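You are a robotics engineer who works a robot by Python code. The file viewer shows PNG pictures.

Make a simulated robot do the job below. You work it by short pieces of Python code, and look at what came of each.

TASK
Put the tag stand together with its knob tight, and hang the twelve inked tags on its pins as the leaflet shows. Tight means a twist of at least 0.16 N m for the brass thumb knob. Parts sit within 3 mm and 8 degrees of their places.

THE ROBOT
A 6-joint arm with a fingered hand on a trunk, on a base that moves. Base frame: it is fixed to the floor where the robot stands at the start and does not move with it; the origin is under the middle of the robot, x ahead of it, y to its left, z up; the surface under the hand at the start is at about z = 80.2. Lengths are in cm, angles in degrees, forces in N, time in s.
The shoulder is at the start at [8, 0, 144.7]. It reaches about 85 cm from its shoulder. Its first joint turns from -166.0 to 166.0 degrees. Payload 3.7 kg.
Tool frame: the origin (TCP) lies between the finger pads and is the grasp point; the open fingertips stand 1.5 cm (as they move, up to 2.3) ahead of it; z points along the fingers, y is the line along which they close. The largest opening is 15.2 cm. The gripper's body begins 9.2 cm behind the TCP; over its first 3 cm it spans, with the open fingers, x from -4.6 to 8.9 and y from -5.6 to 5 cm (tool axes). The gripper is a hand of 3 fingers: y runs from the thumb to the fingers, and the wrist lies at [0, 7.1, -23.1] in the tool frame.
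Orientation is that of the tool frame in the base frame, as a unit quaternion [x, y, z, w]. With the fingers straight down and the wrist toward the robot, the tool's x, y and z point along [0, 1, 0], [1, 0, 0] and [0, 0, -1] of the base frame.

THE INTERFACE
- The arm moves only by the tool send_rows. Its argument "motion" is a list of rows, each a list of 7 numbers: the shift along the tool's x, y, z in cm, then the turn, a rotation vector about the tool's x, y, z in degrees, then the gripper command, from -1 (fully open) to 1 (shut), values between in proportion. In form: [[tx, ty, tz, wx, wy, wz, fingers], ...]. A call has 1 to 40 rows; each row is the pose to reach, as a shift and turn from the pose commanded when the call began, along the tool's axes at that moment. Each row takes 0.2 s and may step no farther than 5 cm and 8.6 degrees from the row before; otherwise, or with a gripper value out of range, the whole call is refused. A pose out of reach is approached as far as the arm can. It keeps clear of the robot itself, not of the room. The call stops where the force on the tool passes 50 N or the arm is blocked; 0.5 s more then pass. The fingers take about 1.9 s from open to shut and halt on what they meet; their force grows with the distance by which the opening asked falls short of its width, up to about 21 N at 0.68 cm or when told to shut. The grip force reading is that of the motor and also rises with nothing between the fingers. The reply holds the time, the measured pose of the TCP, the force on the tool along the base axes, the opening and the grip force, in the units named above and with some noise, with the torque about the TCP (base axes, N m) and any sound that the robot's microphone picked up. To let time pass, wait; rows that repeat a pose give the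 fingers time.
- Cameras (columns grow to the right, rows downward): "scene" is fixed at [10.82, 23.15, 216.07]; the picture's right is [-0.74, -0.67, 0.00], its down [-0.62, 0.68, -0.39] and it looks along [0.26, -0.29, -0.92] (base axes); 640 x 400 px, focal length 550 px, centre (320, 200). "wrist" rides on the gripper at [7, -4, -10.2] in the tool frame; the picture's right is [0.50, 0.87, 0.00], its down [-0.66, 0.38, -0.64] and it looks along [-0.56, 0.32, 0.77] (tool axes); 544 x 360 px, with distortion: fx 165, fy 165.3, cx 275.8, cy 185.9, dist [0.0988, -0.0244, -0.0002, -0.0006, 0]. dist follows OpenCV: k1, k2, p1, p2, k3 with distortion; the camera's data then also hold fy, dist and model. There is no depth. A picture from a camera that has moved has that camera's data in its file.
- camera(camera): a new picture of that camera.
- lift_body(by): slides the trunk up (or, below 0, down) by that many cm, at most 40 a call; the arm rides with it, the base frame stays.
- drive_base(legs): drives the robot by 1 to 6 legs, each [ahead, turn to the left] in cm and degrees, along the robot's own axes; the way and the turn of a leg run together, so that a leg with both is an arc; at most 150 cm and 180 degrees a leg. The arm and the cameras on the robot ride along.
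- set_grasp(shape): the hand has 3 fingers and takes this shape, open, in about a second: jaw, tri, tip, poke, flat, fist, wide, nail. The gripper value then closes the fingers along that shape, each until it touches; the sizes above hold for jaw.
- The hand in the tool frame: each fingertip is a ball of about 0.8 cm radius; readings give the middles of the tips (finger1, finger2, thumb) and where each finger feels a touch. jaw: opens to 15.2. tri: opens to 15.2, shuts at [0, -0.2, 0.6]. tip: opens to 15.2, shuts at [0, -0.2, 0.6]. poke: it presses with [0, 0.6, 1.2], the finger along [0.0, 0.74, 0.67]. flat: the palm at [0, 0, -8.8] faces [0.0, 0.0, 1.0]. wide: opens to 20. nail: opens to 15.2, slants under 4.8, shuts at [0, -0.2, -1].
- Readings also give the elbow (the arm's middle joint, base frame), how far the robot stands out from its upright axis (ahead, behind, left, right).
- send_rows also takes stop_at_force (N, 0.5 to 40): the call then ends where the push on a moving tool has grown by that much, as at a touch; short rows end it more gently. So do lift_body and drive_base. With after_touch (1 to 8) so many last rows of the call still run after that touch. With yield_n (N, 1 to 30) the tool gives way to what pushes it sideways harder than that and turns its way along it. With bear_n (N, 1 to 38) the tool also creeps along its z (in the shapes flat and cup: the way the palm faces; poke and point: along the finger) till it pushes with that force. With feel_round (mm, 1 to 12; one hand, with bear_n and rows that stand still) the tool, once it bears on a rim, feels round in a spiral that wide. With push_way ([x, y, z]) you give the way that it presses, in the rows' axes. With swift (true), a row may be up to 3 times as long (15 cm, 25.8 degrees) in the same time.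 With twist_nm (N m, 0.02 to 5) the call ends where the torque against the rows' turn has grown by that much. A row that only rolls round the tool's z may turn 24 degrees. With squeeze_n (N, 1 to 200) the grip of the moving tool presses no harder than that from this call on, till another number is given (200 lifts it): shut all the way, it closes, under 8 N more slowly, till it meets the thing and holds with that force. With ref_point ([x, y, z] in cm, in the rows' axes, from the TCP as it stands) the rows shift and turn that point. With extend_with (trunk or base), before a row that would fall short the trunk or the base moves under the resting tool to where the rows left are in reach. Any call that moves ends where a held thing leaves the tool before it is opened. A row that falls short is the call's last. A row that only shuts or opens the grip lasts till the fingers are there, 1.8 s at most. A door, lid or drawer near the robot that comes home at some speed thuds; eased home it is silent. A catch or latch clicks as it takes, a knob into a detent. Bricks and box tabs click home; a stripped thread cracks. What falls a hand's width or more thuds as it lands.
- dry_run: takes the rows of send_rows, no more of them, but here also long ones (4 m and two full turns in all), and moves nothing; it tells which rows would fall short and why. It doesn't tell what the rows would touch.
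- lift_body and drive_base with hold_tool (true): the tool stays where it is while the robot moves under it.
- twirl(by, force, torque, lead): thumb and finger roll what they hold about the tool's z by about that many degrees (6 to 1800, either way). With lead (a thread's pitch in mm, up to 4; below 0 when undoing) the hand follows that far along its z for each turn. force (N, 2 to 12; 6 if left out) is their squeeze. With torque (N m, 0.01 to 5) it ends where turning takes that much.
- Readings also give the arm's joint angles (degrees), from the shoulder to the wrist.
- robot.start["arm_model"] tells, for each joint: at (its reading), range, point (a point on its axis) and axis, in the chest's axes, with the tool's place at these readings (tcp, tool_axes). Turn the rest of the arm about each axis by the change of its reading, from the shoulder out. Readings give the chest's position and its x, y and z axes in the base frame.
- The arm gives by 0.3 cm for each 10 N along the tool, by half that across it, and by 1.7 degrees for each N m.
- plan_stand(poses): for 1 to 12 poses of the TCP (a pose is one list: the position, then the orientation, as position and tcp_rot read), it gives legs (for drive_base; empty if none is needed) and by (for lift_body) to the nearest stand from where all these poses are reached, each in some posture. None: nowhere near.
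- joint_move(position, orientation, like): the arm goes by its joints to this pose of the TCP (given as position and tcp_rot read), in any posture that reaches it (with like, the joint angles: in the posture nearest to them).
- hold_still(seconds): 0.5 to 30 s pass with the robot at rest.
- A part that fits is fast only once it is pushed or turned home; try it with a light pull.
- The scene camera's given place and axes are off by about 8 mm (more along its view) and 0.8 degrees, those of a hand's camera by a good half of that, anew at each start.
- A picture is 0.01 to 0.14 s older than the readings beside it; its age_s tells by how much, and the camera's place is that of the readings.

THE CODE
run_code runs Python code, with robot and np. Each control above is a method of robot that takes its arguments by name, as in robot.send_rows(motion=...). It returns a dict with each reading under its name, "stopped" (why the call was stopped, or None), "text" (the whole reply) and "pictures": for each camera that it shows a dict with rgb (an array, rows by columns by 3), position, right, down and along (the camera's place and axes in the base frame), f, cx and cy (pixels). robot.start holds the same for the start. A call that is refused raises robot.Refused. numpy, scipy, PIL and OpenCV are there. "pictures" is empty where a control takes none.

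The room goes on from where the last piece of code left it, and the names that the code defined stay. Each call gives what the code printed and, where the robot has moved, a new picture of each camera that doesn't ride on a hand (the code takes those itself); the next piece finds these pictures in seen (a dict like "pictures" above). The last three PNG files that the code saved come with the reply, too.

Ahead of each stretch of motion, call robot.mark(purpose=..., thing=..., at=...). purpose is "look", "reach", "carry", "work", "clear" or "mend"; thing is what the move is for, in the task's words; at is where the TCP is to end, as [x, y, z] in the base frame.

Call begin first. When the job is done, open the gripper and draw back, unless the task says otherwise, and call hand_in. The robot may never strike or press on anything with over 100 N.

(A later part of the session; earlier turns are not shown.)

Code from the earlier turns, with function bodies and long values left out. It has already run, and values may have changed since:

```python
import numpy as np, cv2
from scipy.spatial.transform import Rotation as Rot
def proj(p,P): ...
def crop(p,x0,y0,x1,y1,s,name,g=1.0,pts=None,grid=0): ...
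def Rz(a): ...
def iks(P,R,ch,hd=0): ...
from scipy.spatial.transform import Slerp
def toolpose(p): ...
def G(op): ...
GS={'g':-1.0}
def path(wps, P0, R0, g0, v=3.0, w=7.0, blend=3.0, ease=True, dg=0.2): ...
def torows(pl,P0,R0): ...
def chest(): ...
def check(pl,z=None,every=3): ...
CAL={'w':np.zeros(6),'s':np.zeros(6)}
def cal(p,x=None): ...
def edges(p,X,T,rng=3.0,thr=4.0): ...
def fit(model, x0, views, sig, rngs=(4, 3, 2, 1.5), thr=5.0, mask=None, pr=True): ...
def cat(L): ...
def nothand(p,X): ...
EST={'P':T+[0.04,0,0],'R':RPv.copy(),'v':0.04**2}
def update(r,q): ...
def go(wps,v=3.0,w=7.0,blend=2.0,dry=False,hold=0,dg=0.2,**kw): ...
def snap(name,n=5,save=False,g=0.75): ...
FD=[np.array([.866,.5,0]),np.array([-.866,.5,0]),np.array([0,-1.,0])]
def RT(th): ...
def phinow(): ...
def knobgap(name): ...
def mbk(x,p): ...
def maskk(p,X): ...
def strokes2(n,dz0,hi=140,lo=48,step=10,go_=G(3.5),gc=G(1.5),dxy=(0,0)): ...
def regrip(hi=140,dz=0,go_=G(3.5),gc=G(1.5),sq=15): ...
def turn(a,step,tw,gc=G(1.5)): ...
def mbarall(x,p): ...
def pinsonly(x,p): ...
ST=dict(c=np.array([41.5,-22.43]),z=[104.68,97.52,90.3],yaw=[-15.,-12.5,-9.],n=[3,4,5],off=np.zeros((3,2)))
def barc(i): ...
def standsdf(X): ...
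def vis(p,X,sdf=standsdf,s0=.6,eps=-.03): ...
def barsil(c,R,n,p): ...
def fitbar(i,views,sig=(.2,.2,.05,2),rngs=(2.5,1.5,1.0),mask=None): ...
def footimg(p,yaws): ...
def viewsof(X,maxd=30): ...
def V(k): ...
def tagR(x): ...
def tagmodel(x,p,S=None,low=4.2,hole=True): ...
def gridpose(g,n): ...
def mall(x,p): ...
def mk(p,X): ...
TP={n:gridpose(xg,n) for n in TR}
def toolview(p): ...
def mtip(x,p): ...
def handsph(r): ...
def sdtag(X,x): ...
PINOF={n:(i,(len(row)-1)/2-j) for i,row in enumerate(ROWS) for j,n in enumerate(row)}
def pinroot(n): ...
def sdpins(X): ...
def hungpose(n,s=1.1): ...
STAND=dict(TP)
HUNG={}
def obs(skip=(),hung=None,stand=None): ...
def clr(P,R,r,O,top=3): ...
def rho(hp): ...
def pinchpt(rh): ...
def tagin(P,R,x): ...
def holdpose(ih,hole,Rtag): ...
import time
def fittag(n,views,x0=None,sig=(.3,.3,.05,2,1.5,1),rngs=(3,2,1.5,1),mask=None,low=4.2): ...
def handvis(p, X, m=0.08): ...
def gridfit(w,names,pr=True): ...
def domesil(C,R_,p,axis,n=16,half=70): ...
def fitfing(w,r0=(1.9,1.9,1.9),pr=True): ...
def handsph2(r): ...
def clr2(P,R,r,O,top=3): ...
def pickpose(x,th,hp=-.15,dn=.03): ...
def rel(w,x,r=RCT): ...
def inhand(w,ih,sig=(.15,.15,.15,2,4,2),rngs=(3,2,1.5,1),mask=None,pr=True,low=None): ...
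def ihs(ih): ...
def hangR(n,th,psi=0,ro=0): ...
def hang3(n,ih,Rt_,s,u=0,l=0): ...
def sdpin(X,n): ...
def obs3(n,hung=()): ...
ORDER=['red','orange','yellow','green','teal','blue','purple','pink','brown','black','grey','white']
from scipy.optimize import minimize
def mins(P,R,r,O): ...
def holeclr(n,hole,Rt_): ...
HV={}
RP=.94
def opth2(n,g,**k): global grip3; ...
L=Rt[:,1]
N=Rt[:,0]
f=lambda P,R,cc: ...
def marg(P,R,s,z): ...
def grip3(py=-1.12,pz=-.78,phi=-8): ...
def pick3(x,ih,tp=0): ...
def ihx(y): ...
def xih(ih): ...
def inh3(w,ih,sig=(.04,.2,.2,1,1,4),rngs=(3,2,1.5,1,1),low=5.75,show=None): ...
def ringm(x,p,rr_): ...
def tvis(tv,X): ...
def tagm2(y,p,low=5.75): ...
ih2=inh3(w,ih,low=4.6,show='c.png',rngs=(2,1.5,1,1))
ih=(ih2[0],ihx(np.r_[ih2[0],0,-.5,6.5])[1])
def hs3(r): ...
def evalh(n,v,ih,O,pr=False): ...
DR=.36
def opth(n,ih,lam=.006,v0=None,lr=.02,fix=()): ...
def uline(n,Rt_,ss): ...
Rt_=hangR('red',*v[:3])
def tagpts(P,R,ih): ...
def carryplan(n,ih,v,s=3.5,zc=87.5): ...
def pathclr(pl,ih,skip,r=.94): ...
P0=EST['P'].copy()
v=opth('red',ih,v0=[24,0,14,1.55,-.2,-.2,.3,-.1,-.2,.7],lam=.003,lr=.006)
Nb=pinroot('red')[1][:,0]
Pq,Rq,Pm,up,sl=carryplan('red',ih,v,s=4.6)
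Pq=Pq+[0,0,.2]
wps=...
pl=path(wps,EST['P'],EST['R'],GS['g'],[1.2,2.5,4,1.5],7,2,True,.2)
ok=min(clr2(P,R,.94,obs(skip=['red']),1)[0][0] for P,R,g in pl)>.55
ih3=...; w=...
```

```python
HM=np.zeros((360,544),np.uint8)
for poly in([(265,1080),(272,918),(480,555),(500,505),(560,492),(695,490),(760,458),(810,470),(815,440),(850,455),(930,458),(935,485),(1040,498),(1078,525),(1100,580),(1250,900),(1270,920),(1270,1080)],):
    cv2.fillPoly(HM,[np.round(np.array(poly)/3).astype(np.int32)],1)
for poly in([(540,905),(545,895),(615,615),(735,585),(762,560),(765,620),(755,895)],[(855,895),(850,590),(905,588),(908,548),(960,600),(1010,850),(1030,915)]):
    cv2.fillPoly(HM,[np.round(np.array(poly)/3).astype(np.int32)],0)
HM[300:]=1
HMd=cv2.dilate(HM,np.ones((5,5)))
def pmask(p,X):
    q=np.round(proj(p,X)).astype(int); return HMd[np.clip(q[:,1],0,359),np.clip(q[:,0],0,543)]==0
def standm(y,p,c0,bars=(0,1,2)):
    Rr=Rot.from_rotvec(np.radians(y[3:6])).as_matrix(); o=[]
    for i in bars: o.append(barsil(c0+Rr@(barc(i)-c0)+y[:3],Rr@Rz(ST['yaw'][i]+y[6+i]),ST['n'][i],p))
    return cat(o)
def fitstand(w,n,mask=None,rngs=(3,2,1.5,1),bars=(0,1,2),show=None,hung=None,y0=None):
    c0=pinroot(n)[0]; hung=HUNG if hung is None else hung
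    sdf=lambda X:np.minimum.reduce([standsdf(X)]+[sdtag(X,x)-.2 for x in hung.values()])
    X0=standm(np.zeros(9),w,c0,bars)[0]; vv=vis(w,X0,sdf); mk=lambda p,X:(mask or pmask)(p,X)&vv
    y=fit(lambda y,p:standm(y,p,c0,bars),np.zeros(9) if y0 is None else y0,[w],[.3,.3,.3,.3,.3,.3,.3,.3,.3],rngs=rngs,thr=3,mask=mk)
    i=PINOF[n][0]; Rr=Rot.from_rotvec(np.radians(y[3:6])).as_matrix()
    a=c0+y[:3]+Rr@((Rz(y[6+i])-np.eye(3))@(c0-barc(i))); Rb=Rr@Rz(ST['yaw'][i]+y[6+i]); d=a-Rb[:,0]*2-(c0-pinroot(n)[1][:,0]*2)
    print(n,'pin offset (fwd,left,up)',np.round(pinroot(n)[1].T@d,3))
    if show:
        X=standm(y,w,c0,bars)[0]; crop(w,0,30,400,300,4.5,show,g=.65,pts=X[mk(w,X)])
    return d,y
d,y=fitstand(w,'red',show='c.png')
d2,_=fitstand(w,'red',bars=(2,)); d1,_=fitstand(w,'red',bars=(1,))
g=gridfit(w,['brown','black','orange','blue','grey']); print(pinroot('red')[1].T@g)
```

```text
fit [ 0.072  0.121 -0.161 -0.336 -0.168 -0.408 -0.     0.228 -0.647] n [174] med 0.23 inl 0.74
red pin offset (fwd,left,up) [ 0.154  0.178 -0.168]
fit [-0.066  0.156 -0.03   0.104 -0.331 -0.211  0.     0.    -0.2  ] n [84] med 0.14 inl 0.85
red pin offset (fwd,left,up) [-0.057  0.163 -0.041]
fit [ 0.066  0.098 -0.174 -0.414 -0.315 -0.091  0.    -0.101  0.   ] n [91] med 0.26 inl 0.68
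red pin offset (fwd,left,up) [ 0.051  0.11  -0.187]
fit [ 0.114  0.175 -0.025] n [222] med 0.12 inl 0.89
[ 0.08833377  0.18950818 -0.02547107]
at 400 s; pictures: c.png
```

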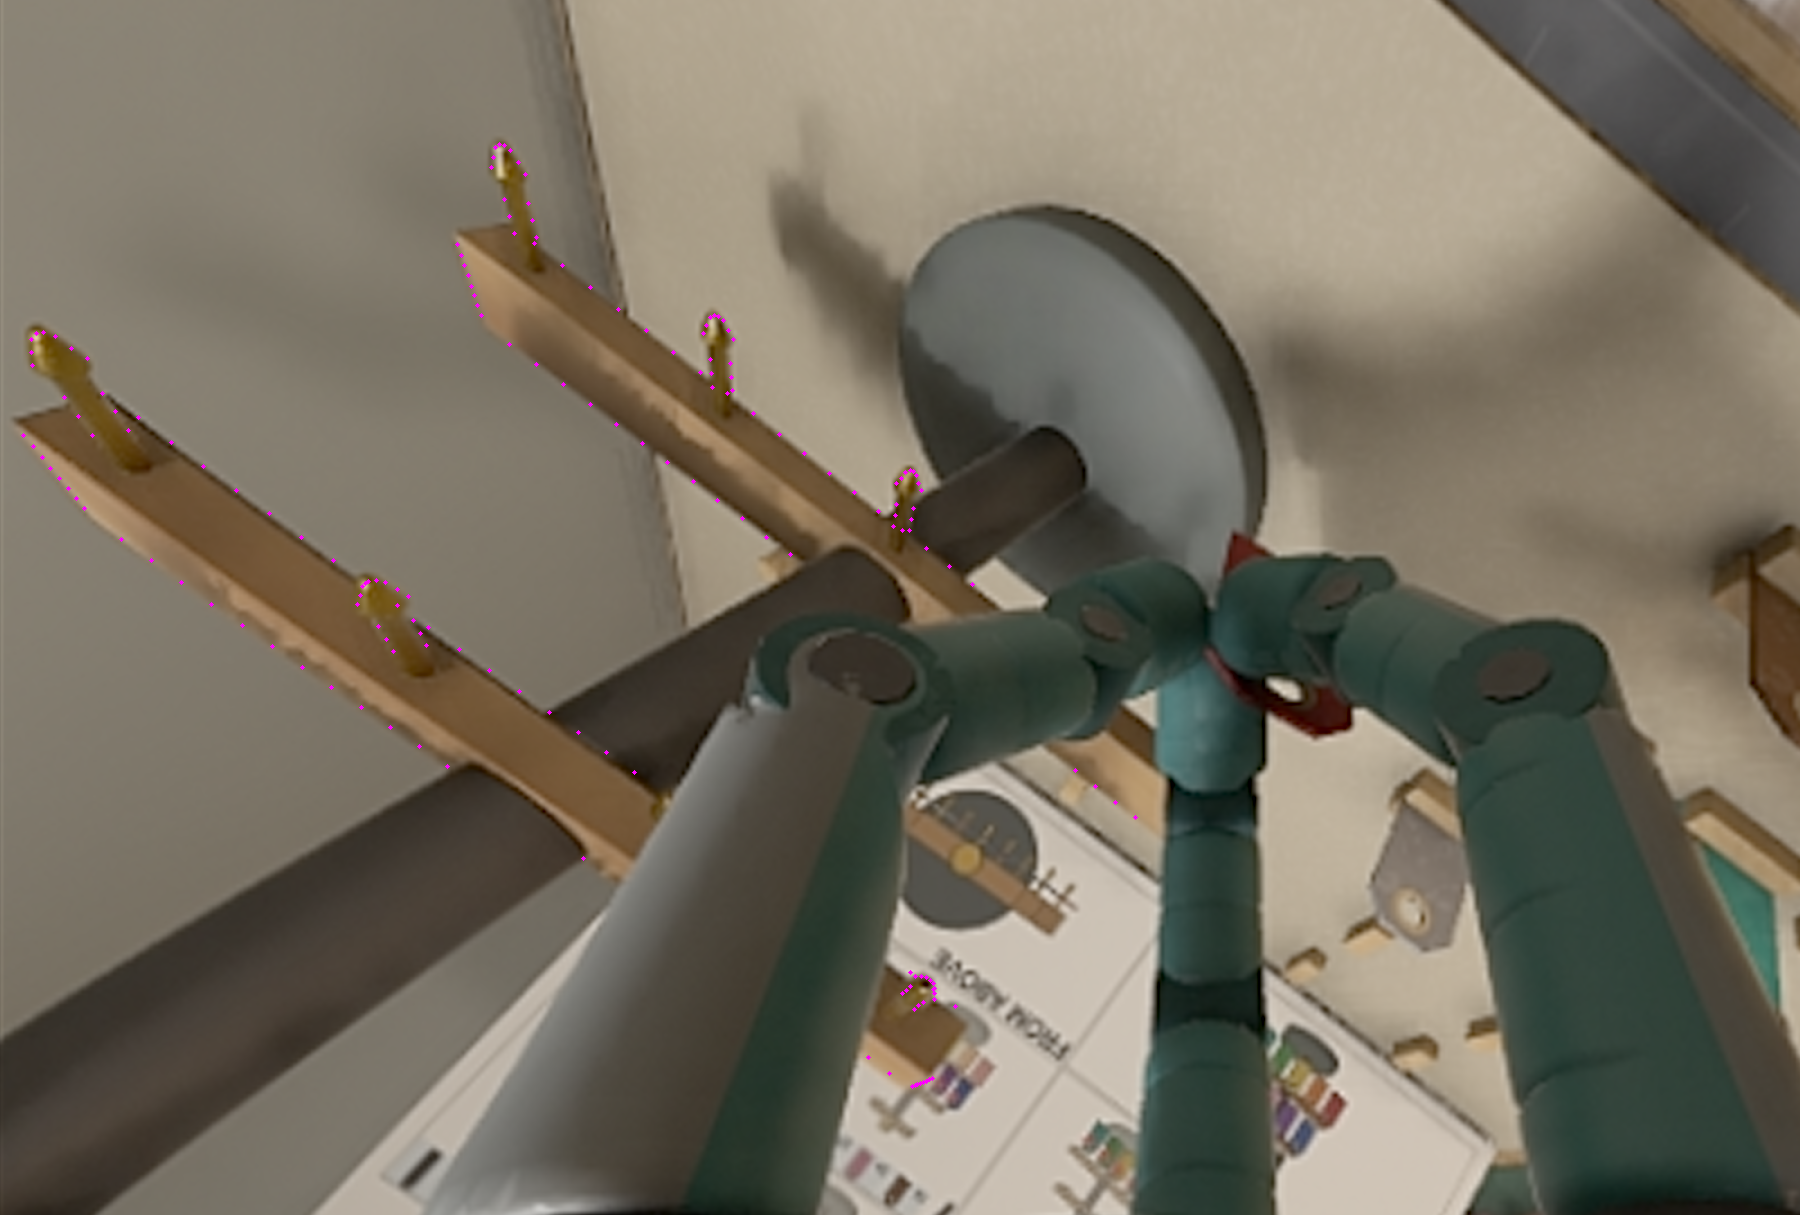

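```python
def shiftcam(p,y):
    q=dict(p); Rr=Rot.from_rotvec(np.radians(y[3:6])).as_matrix(); P,R=toolpose(p['raw'])
    q['position']=P+Rr@(p['position']-P)+y[:3]
    for k in('right','down','along'): q[k]=Rr@p[k]
    return q
BV={}
def addview(k,mask,tags,hung=None):
    p=V(k); hung=dict(HUNG) if hung is None else hung; tags={n:STAND0[n].copy() for n in tags}
    BV[k]=dict(p=p,mask=mask,tags=tags,hung=hung,y=np.zeros(6))
STAND0={n:TP[n].copy() for n in TP}
def viewm(A,v,p):
    o=[barsil(A[i,:3],Rz(A[i,3]),ST['n'][i],p) for i in range(3)]+[tagmodel(x,p,low=3.5) for x in v['tags'].values()]
    return cat(o)
def bundle(keys,rngs=(2.5,1.5,1,1),sa=(.15,.15,.12,.7),sc=(.1,.1,.06,.15,.15,.15),apply=False,ce=False):
    A0=np.array([[*barc(i),ST['yaw'][i]] for i in range(3)]); x=np.r_[np.zeros(18),np.concatenate([BV[k]['y'] for k in keys])]
    sig=np.r_[np.tile(sa,3),np.array([.06,.06,.06,.2,.2,.2])*(1 if ce else 1e-3),np.tile(sc,len(keys))]
    cam=lambda x,j,k:shiftcam(cal(BV[k]['p'],CAL['w']+x[12:18]),x[18+6*j:24+6*j])
    for rg in rngs:
        E=[]
        for j,k in enumerate(keys):
            v=BV[k]; p=cam(x,j,k); X,T=viewm(A0+x[:12].reshape(3,4),v,p); e,n,ok=edges(p,X,T,rg,3)
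            if 'ok' not in v:
                oc={**v['hung'],**v['tags']}; sdf=lambda X:np.minimum.reduce([standsdf(X)]+[sdtag(X,t)-(.2 if m in v['hung'] else 0) for m,t in oc.items()])
                v['ok']=v['mask'](v['p'],X)&vis(p,X,sdf)
            E.append((e,n,ok&v['ok']))
        def fj(x,j):
            k=keys[j]; p=cam(x,j,k); e,n,ok=E[j]; r=((proj(p,viewm(A0+x[:12].reshape(3,4),BV[k],p)[0])-e)*n).sum(1)[ok]/.3
            return np.sign(r)*np.sqrt(np.log1p(r*r))*.6
        for it in range(3):
            Js=[];rs=[]
            for j in range(len(keys)):
                r0=fj(x,j); J=np.zeros((len(r0),len(x)))
                for a in list(range(18 if ce else 12))+list(range(18+6*j,24+6*j)):
                    d=np.zeros(len(x)); d[a]=sig[a]*.02; J[:,a]=(fj(x+d,j)-r0)/d[a]
                Js.append(J); rs.append(r0)
            J=np.vstack(Js+[np.diag(1/sig)]); r_=np.r_[np.concatenate(rs),x/sig]; x=x-.8*np.linalg.lstsq(J,r_,rcond=None)[0]
    C=np.sqrt(np.diag(np.linalg.inv(J.T@J)))
    A=A0+x[:12].reshape(3,4); print(np.round(A,2),'\nsd',np.round(C[:12].reshape(3,4),2),'cal',np.round(x[12:18],2))
    for j,k in enumerate(keys): print(k,np.round(x[18+6*j:24+6*j],2),len(rs[j]),np.round(np.median(np.abs(rs[j]))/.6*.3,2)); BV[k]['y']=x[18+6*j:24+6*j]
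    if apply:
        for i in range(3): ST['off'][i]=A[i,:2]-ST['c']; ST['z'][i]=A[i,2]; ST['yaw'][i]=A[i,3]
    return A,x
addview('W84',lambda p,X:handvis(p,X)&nothand(p,X),['purple','blue','red','pink'])
addview('W97',pmask,['brown','black','orange','blue','grey'])
t0=time.time(); A,x=bundle(['W84','W97']); A2,x2=bundle(['W84','W97'],ce=True); print(time.time()-t0)
for A_,x_ in((A,x),(A2,x2)):
    Rb=Rz(A_[2,3]); a=A_[2,:3]+Rb@[-1.095-2,8.78,-.48]; y=x_[-6:]; P=EST['P']; a=P+Rot.from_rotvec(np.radians(y[3:])).as_matrix().T@(a-P-y[:3])
    print(np.round(Rb.T@(a-(pinroot('red')[0]-Rb[:,0]*2)),2))
```

```text
[[ 41.4  -22.48 104.63 -14.92]
 [ 41.4  -22.5   97.49 -12.85]
 [ 41.38 -22.52  90.29  -8.66]] 
sd [[0.04 0.03 0.05 0.17]
 [0.02 0.02 0.02 0.13]
 [0.02 0.02 0.03 0.12]] cal [-0.  0. -0. -0.  0.  0.]
W84 [ 0.02  0.02 -0.04 -0.03  0.04 -0.12] 558 0.19
W97 [-0.05 -0.12  0.03 -0.13 -0.    0.15] 473 0.18
[[ 41.44 -22.48 104.59 -14.86]
 [ 41.42 -22.52  97.47 -12.82]
 [ 41.38 -22.55  90.26  -8.63]] 
sd [[0.04 0.03 0.05 0.17]
 [0.03 0.02 0.03 0.13]
 [0.02 0.02 0.03 0.12]] cal [ 0.   -0.03  0.01  0.26  0.04 -0.01]
W84 [ 0.15  0.04 -0.02 -0.11 -0.07 -0.15] 559 0.2
W97 [ 0.01 -0.09  0.09 -0.06 -0.1   0.2 ] 474 0.18
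15.107023477554321
[ 0.09  0.12 -0.07]
[ 0.04  0.05 -0.16]
at 400 s; pictures: none, as the robot has not moved
```

```python
for i in range(3): ST['off'][i]=A[i,:2]-ST['c']; ST['z'][i]=A[i,2]; ST['yaw'][i]=A[i,3]
BV['W97']['y']=x[-6:]; yv=x[-6:].copy(); yv[2]+=.01
def tocmd(P,R,y,P0):
    Rr=Rot.from_rotvec(np.radians(y[3:6])).as_matrix(); return P0+Rr.T@(P-P0-y[:3]),Rr.T@R
def insertwps(n,ih,v,y,send=None):
    Rt_=hangR(n,*v[:3]); k=.44*np.sin(np.radians(v[0])); P0=EST['P'].copy(); send=v[3] if send is None else send
    ul=uline(n,Rt_,[1.95+k+.05,1.95-k-.03]); u1,u2=ul[:,1]
    pts=[(3.1,u1+.03),(1.95+k,u1),(max(1.95-k,send+.05),u2),(send,u2)]; print(np.round(pts,2))
    return [(*tocmd(*hang3(n,ih,Rt_,s,u),y,P0),None) for s,u in pts]
ih=(ih3[0],ihx(np.r_[ih3[0],0,0,5.8])[1]); v=HV['red']
wps=insertwps('red',ih,v,yv)
r=go(wps,v=[.5,.35,.2,.2],blend=1,hold=1,stop_at_force=2.5)
w=snap('W98',6,True)
ih4=inh3(w,ih,show='c.png',rngs=(3,2,1.5,1,1))
d,y=fitstand(w,'red')
def holerel(n,ih,d):
    a,Rb=pinroot(n); h_=EST['P']+EST['R']@(ih[0]+ih[1]@[0,0,-1.03]); o=Rb.T@(h_-a-d); print('hole s,left,up',np.round(o*[-1,1,1],2)); return o
holerel('red',ih4,d)
```

```text
[[ 3.1  -0.03]
 [ 2.07 -0.06]
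 [ 1.83  0.06]
 [ 1.67  0.06]]
stopped None | P [ 39.66 -14.5   90.88] inn [0.17 0.09 0.01] [-0.08 -0.22  0.33] F [-0.9, 0.1, 0.4] M [-0.01, 0.04, 0.02] op 0.68 gf 3.2 q [74, 16, 92, -52, -73, -105] chest [-3.67, 14.05, 135.98]
   fingertips: [[0.77, 0.5, 0.52], [-0.85, 0.44, 0.46], [-0.08, -0.86, 0.53]] | touch: [[0.4, 0.77, 0.44], [-0.06, 0.26, 0.52], -]
fit [-0.031  1.467 -0.483  0.597  0.218  5.656] n [39] med 0.14 inl 0.85
pinch on tag [-0.04 -1.11 -0.88] margin 0.4 hole [-0.03  1.57  0.54]
fit [ 0.006  0.008 -0.07  -0.148 -0.108 -0.325 -0.    -0.056 -0.272] n [175] med 0.21 inl 0.7
red pin offset (fwd,left,up) [ 0.047  0.034 -0.075]
hole s,left,up [1.61 0.13 0.12]
at 403 s; pictures: scene, W98.png, c.png
```

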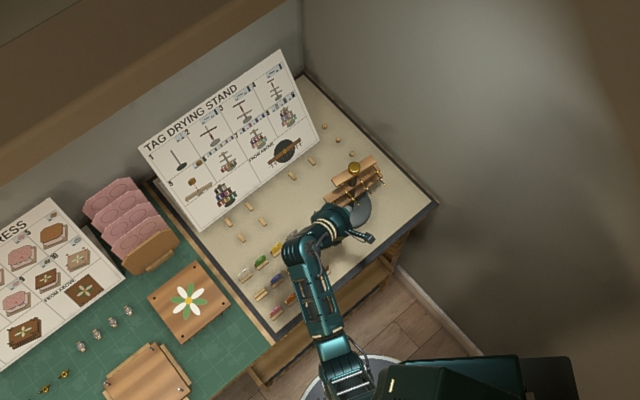

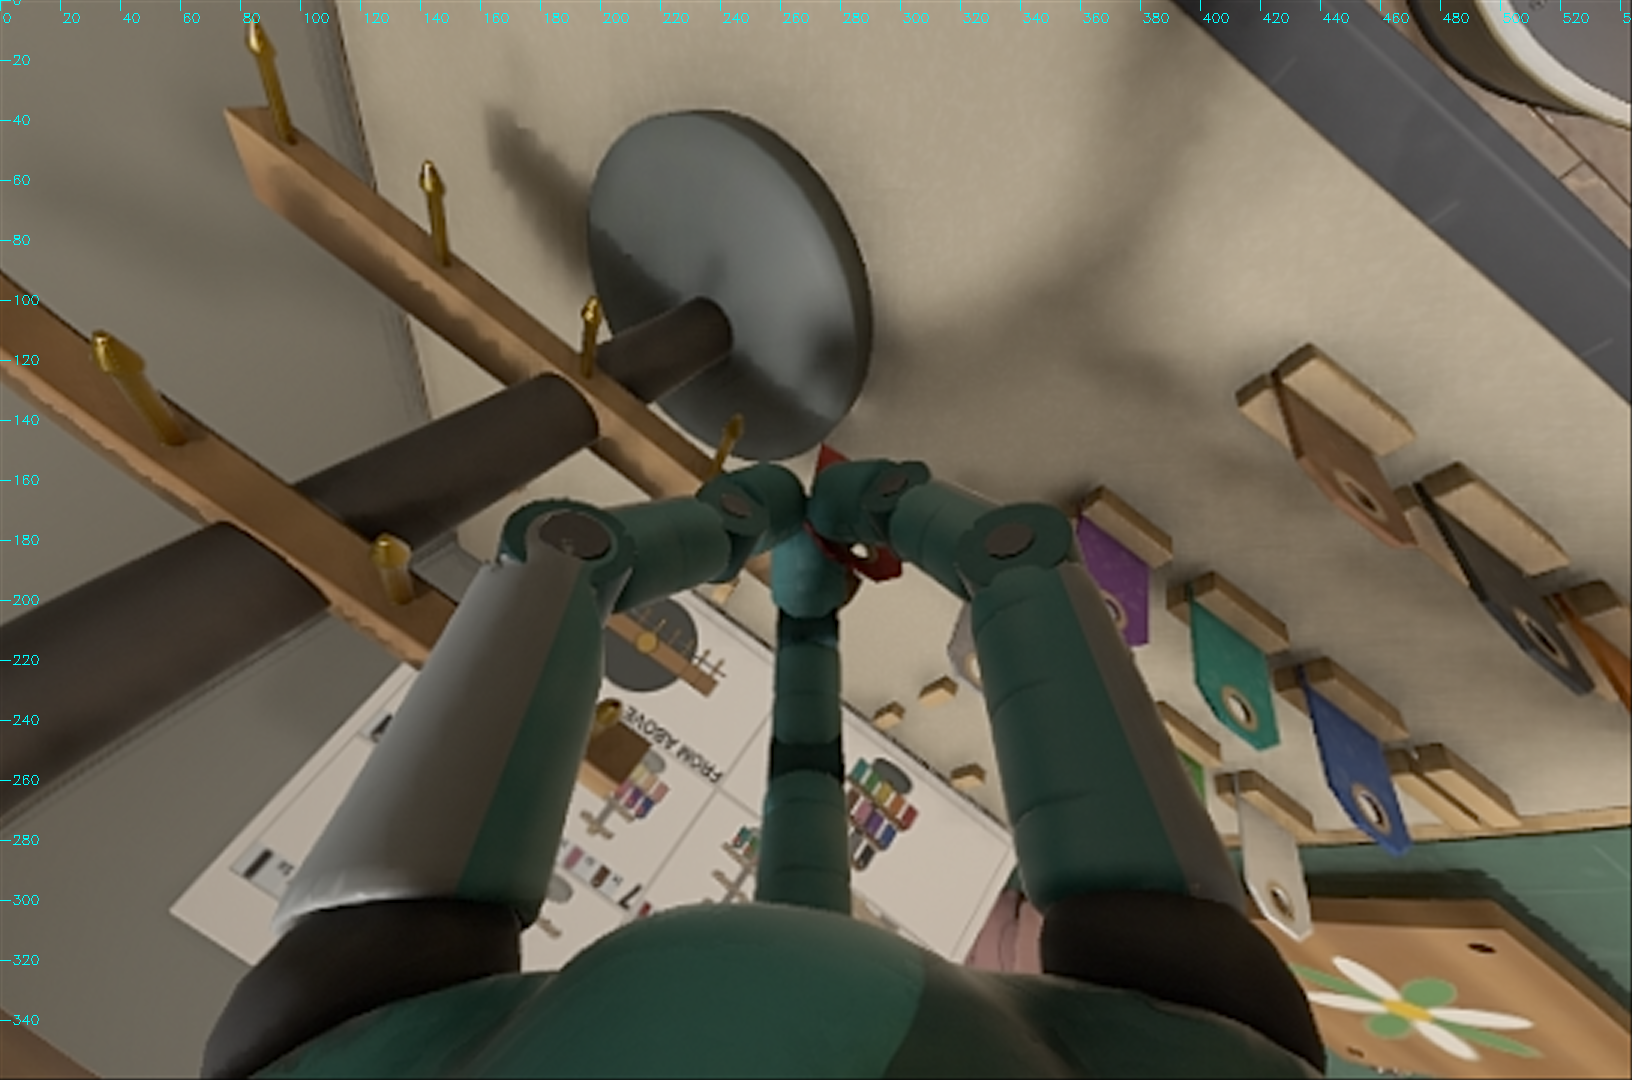

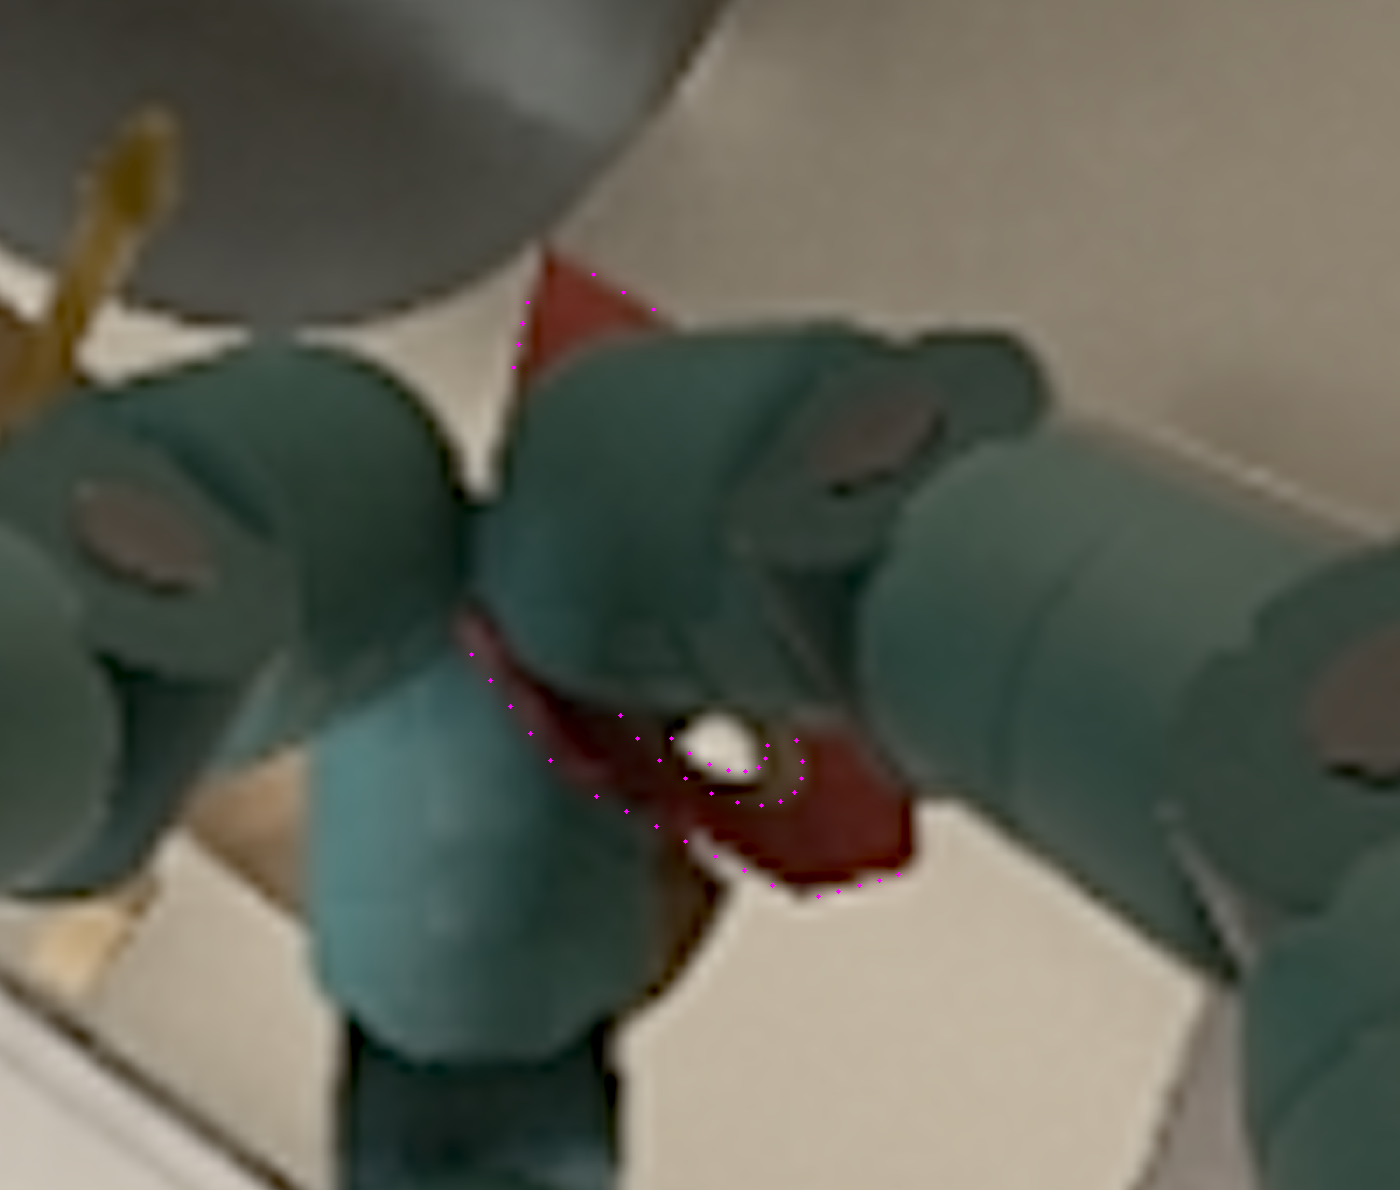

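```python
Rb=pinroot('red')[1]; P0=EST['P'].copy(); R0=EST['R'].copy()
def rows_rel(pts):
    pl=[(P,R,g) for P,R,g in pts]; return pl
def gorows(pl,**kw):
    P0,R0=EST['P'],EST['R']; rows=torows(pl,P0,R0); r=robot.send_rows(motion=rows,**kw); GS['g']=rows[-1][6]
    d=np.linalg.norm(pl[-1][0]-P0)+10*Rot.from_matrix(pl[-1][1]@R0.T).magnitude(); EST['P'],EST['R']=pl[-1][0].copy(),pl[-1][1].copy()
    return update(r,(0.015+0.004*d) if not r['stopped'] else 1.0)
d1=np.array([-.27,-.36,.3]); d2=np.array([-.09,-.23,.8])
pl=[(P0+Rb@[-.08,-.16,.04],R0,G(.4)),(P0+Rb@(d1*.8),R0,G(1.05)),(P0+Rb@(d1+d2*.25),R0,G(1.05)),(P0+Rb@(d1+d2*.65),R0,G(1.05)),(P0+Rb@(d1+d2),R0,G(1.05))]
robot.mark(purpose='clear',thing='red tag',at=[float(t) for t in pl[-1][0]])
r=gorows(pl)
w=snap('W99',6,True)
d,y=fitstand(w,'red')
xh=hungpose('red',1.75); xh[:3]+=d
crop(w,235,125,335,215,14,'c.png',g=.55,pts=tagmodel(xh,w,low=5.75)[0])
```

```text
stopped None | P [ 39.2  -15.03  91.98] inn [-0.04  0.01 -0.02] [ 0.02 -0.11  0.1 ] F [-0.3, 0.0, -0.9] M [-0.01, -0.02, 0.0] op 1.03 gf 0.1 q [75, 17, 94, -51, -74, -107] chest [-3.65, 14.05, 135.98]
   fingertips: [[1.26, 0.68, 0.59], [-1.14, 0.63, 0.64], [-0.04, -1.29, 0.65]]
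fit [ 0.022  0.092  0.009 -0.129 -0.06  -0.279 -0.    -0.209 -0.071] n [185] med 0.17 inl 0.76
red pin offset (fwd,left,up) [0.018 0.107 0.007]
at 405 s; pictures: scene, W99.png, c.png
```

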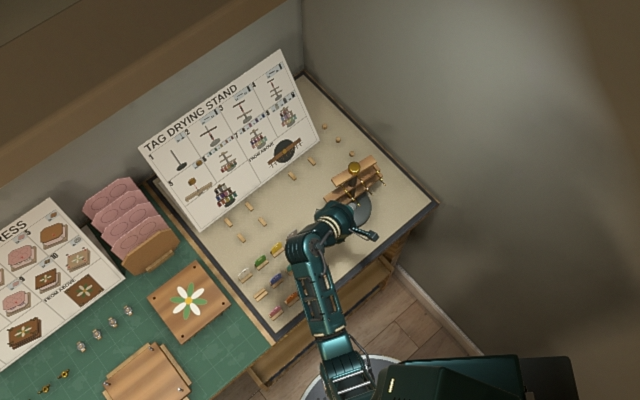

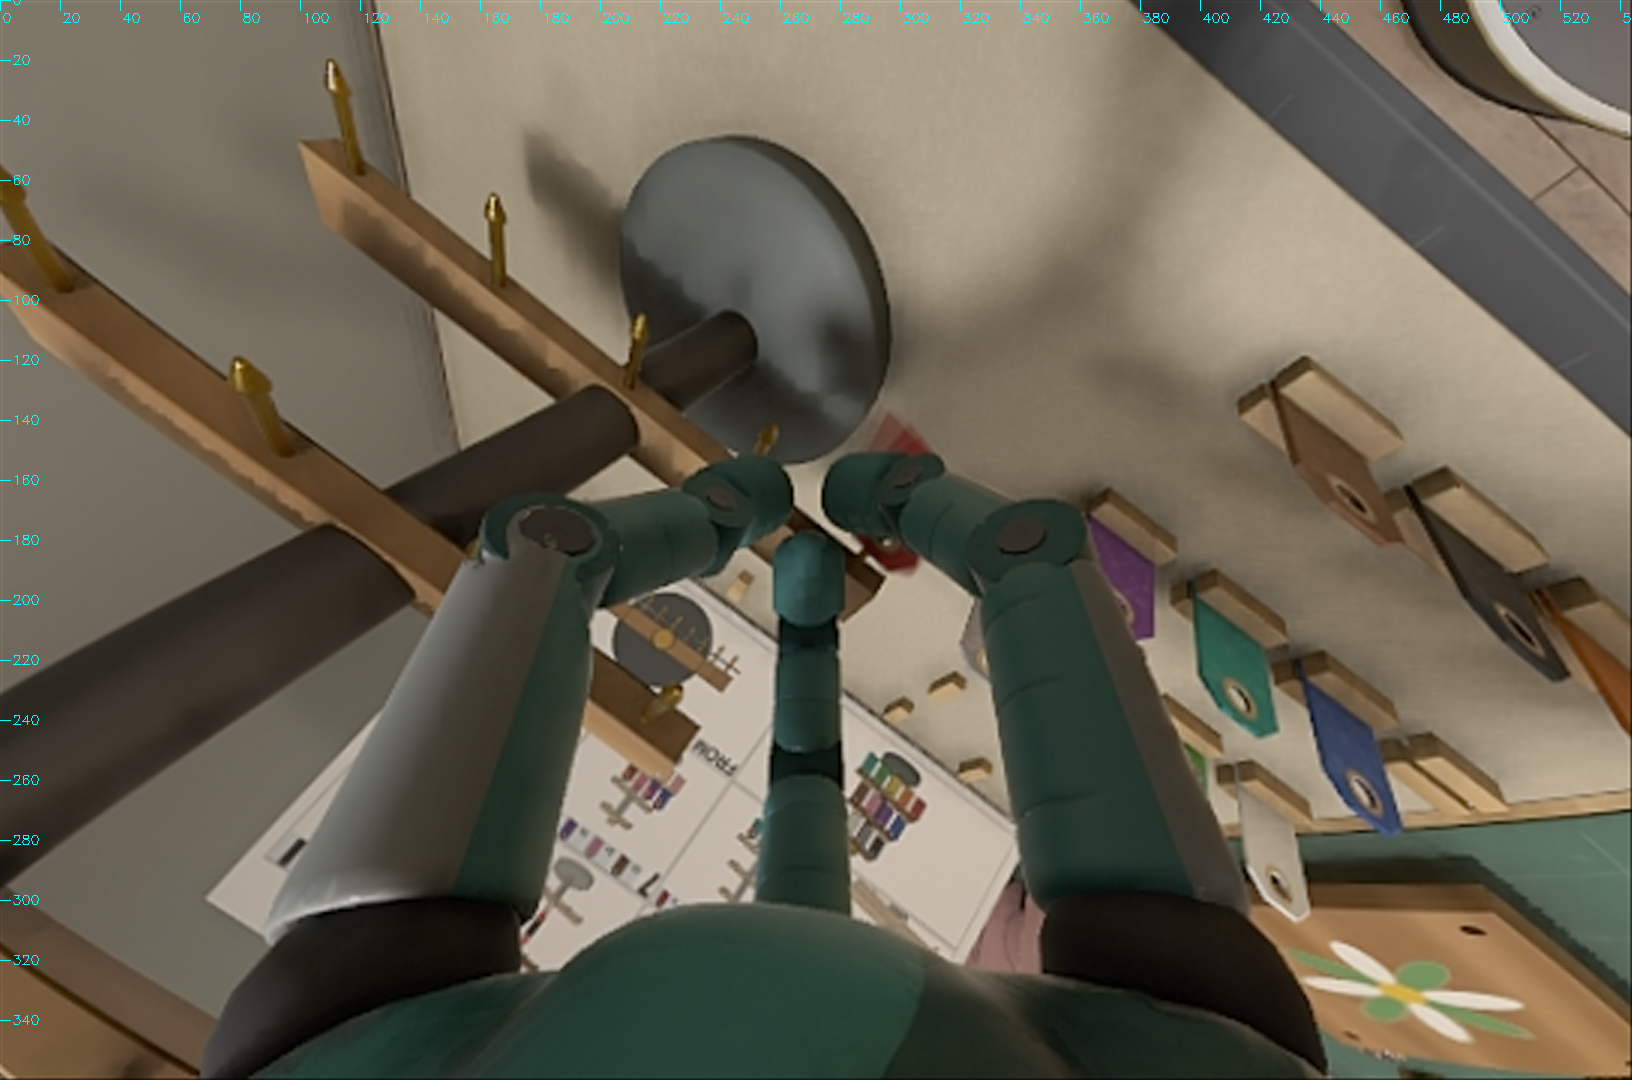

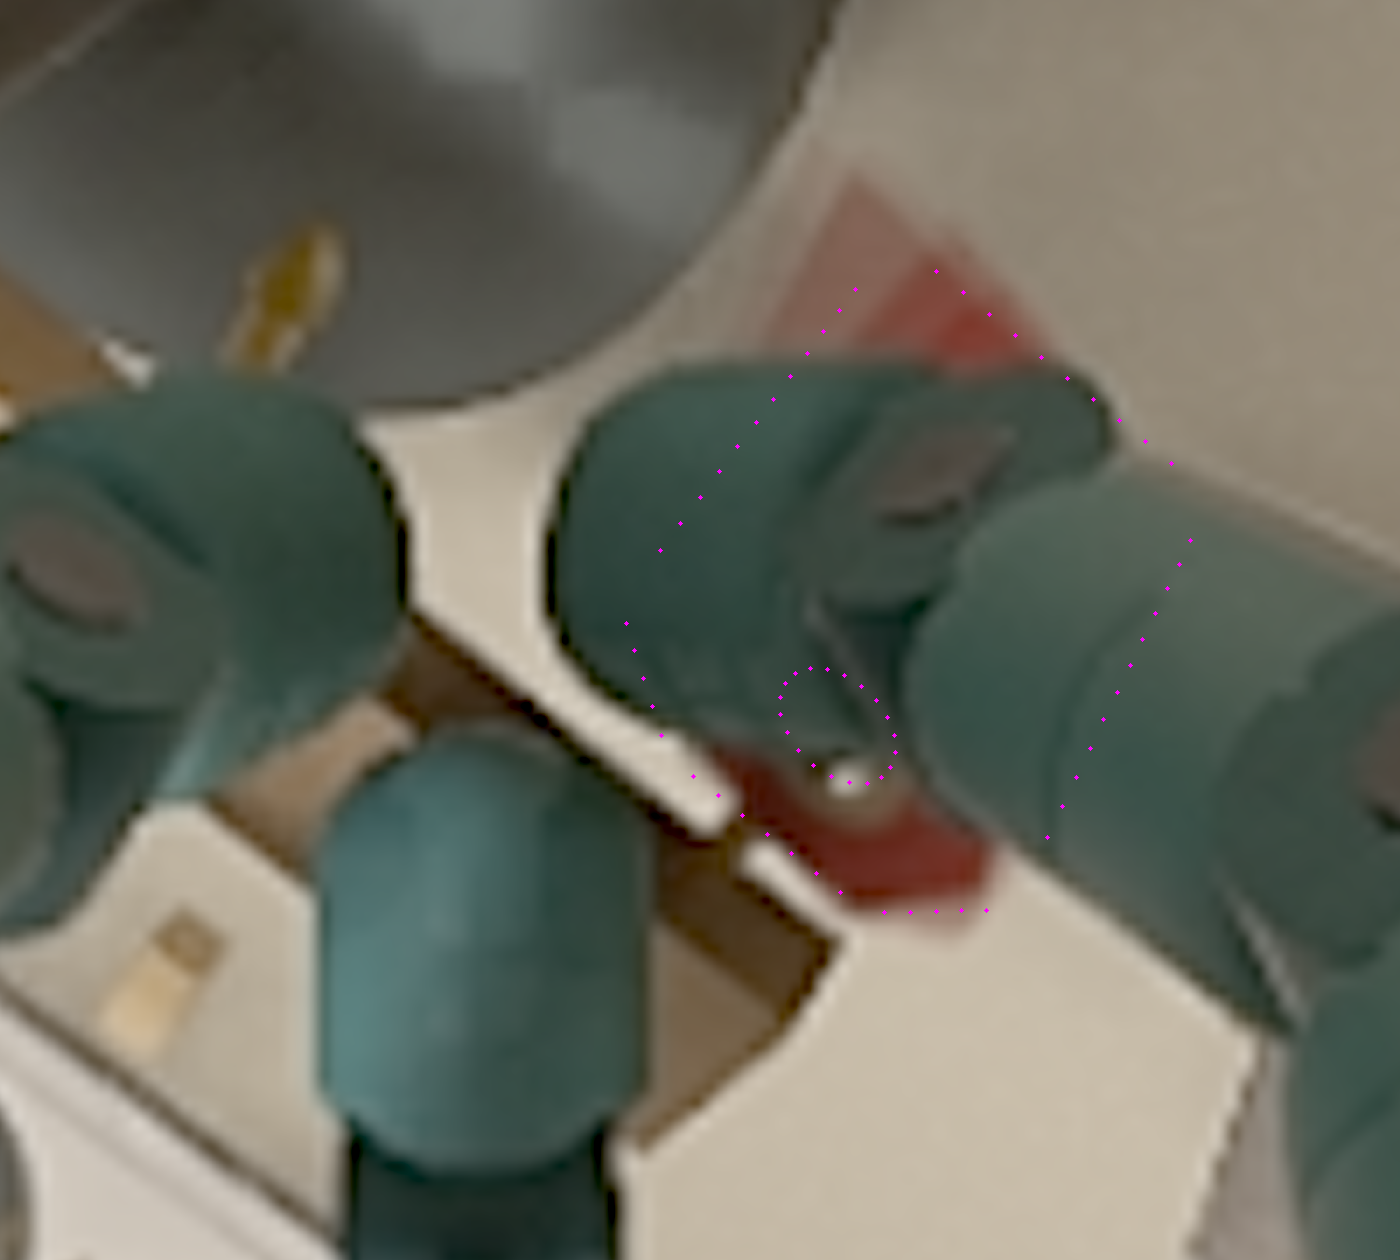

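```python
HUNG['red']=hungpose('red',1.72)
IH3=grip3(-1.11,-.77,-8); IHN=ihx([-.02,1.48,-.44,0,0,6])
def lookpose(n):
    Pp,Rp=pick3(STAND[n],IH3,1); return Pp+L*.42+[0,0,2.0],Rp
def togo(n,prev,dry=False,pre=()):
    Pl,Rp=lookpose(n); P0,R0=EST['P'].copy(),EST['R'].copy(); Rb=pinroot(prev)[1]
    if pre: P0=pre[-1][0]
    sl=Slerp([0,1],Rot.from_matrix([R0,Rp])); a=pinroot(prev)[0]
    Pb=P0-Rb[:,0]*2.4+[0,0,.3]; s_=(a-Pb)@Rb[:,0]
    kk=2-PINOF[prev][1] if PINOF[prev][0]==2 else 2.2-PINOF[prev][1]
    Pc=Pb-Rb[:,0]*(1.6+.25*kk)+Rb[:,1]*(4.39*kk+2); Pc[2]=max(92.2,Pb[2]-.25*np.linalg.norm(Pc-Pb))
    fr=np.linalg.norm(Pc-Pb)/(np.linalg.norm(Pc-Pb)+np.linalg.norm(Pl-Pc))
    wps=list(pre)+[(Pb,R0,None),(Pc,sl(fr*.8).as_matrix(),G(1.5)),(Pl+[0,0,2.2],Rp,G(1.5)),(Pl,Rp,None)]
    v=[.45]*len(pre)+[1.0,3.5,4,1.1]
    return wps,v
def pclr(pl,O,ih=None,r=None):
    o=[clr2(P,R,r or (1-g)*3.8+.8,O,1)[0] for P,R,g in pl]; print('hand',' '.join('%.2f:%s'%a for a in o))
    if ih is not None:
        o2=[min((round(float(f(tagpts(P,R,ih)).min()),2),k) for k,f in O.items()) for P,R,g in pl]; print('tag',' '.join('%.2f:%s'%a for a in o2))
    c,h=chest(); qs=[[q for q in iks(P,R,c,h) if q[5]<0] for P,R,g in pl]
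    print('ik ok',all(qs),'q5',[int(q[0][5]) for q in qs if q][::2],'q3',[int(q[0][3]) for q in qs if q][::2])
    return min(o)[0] if all(qs) else -9
wps,vv=togo('orange','red'); pl=path(wps,EST['P'],EST['R'],GS['g'],vv,7,2,True,.2)
m=pclr(pl,obs())
if m>.3:
    robot.mark(purpose='reach',thing='orange tag',at=[float(t) for t in pick3(STAND['orange'],IH3)[0]])
    r=go(wps,v=vv,blend=2)
    w=snap('W100',5,True)
    g=gridfit(w,[n for n in STAND])
    xn=fittag('orange',[w],x0=STAND['orange']+np.r_[g,0,0,0],mask=handvis,sig=(.1,.1,.02,.5,.7,.5))
```

```text
hand 0.38:red/f2 0.35:red/f2 0.76:red/f2 1.61:pins/f2 3.30:red/f2 3.08:brown/f1 3.17:black/f1 2.80:black/f1 2.40:orange/f1 1.65:orange/f1 1.06:orange/f1 0.87:orange/f1
ik ok True q5 [-73, -74, -82, -96, -106, -105] q3 [94, 98, 105, 107, 106, 104]
stopped None | P [35.45  4.9  88.71] inn [-0.12  0.17  0.06] [-0.22  0.26 -0.21] F [-0.6, -0.7, -0.3] M [0.0, 0.01, 0.0] op 1.49 gf 0.1 q [52, 10, 104, -51, -106, -108] chest [-3.66, 14.06, 135.98]
   fingertips: [[1.4, 0.89, 0.61], [-1.34, 0.88, 0.6], [0.01, -1.51, 0.62]]
fit [ 0.128 -0.012 -0.028] n [264] med 0.15 inl 0.83
fit [35.843  5.881 86.822 -7.72  -0.003 -0.085] n [23] med 0.07 inl 1.0
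at 408 s; pictures: scene, W100.png
```

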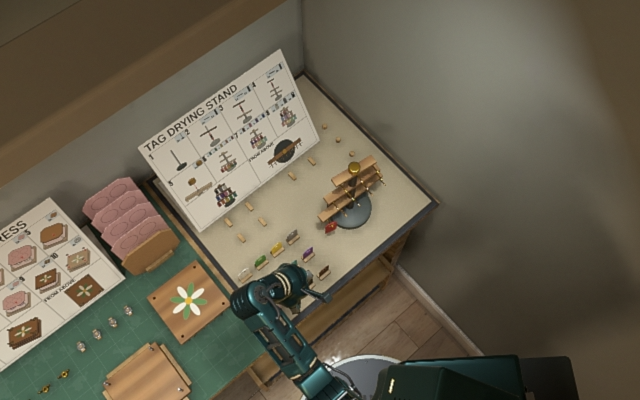

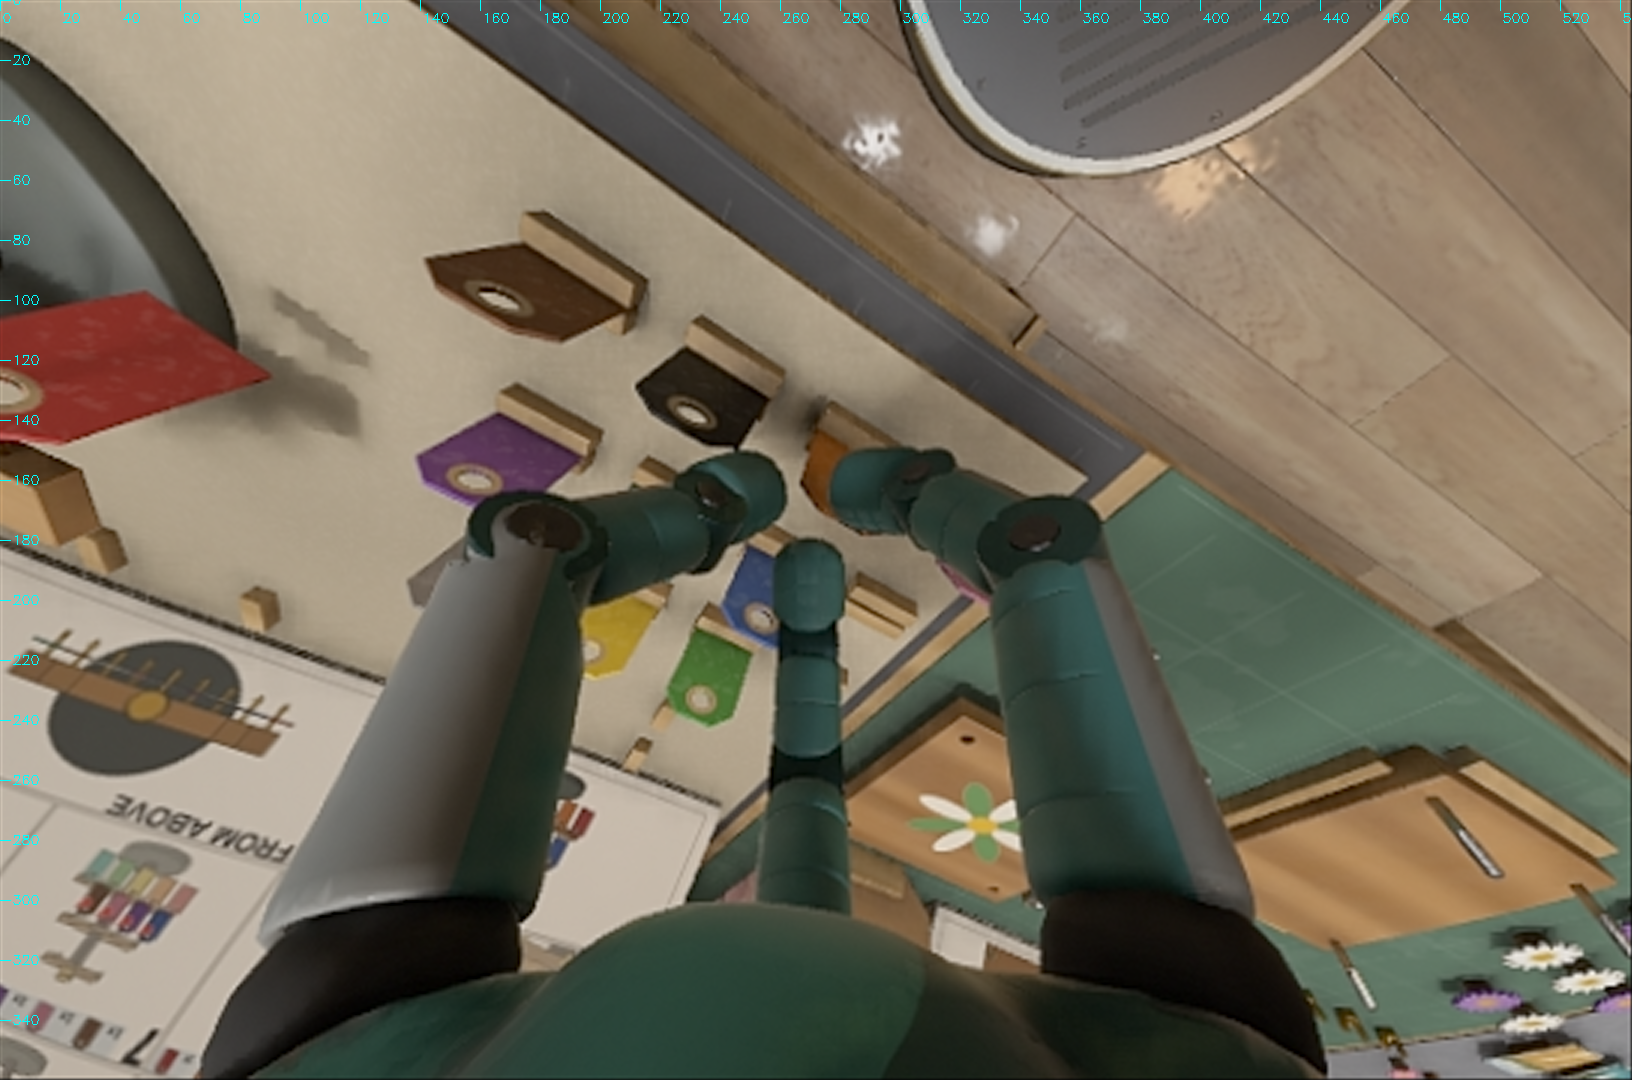

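```python
def grab(n,x,name):
    x=x.copy(); x[3]=-7.66; x[4:]=0
    Pp,Rp=pick3(x,IH3,1); O=obs(stand={**STAND,n:x}); print('room',clr2(Pp+L*.28,Rp,1.5,O),clr2(Pp,Rp,1.05,O,5)[2:])
    pl=path([(Pp+L*.42+[0,0,.7],Rp,None),(Pp+L*.28,Rp,None)],EST['P'],EST['R'],GS['g'],[.8,.5],7,1,True,.2)
    pl+=[(Pp+L*.14,Rp,G(1.0)),(Pp,Rp,G(.7)),(Pp,Rp,G(.4)),(Pp,Rp,G(.4)),(Pp,Rp,G(.4))]
    r=gorows(pl,squeeze_n=3.0)
    w=snap(name,5); ih=inh3(w,IHN,low=4.3,show='c.png',rngs=(3,2,1.5,1,1)); return ih
ih=grab('orange',xn,'W101')
v=opth('orange',ih,v0=[33,0,-3,1.52,-.27,-.15,.35,-.09,-.22,.73],lam=.004,lr=.006); HV['orange']=v
```

```text
room [(-0.04, 'black/thumb'), (0.42, 'orange/f1'), (2.27, 'blue/f2')] [(2.59, 'blue/f2'), (2.8, 'rails/f1'), (3.43, 'pink/f1')]
stopped None | P [35.69  4.36 86.65] inn [ 0.13 -0.    0.02] [ 0.11 -0.11 -0.17] F [-0.1, 0.7, 0.6] M [-0.01, 0.04, 0.04] op 0.74 gf 3.5 q [54, 10, 100, -49, -102, -105] chest [-3.65, 14.07, 135.98]
   mean force: [-0.07, 0.11, -0.09] | fingertips: [[0.8, 0.45, 0.48], [-0.67, 0.45, 0.53], [0.01, -0.89, 0.46]] | touch: [[0.12, 0.31, 0.42], [-0.08, 0.35, 0.42], -]
fit [-0.034  1.495 -0.636  0.261  0.323  6.638] n [38] med 0.17 inl 0.74
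pinch on tag [-0.03 -1.17 -1.01] margin 0.43 hole [-0.03  1.61  0.39]
orange [30.47 -0.32 -3.17  1.61] tilt 30.5 d1 [-0.41 -0.19  0.41] d2 [-0.12 -0.23  0.75] | own 0.06 | stand 0.14 | stand 0.18 | stand 0.20 | head 0.06 tag 0.15 0.16
at 410 s; pictures: scene, c.png
```

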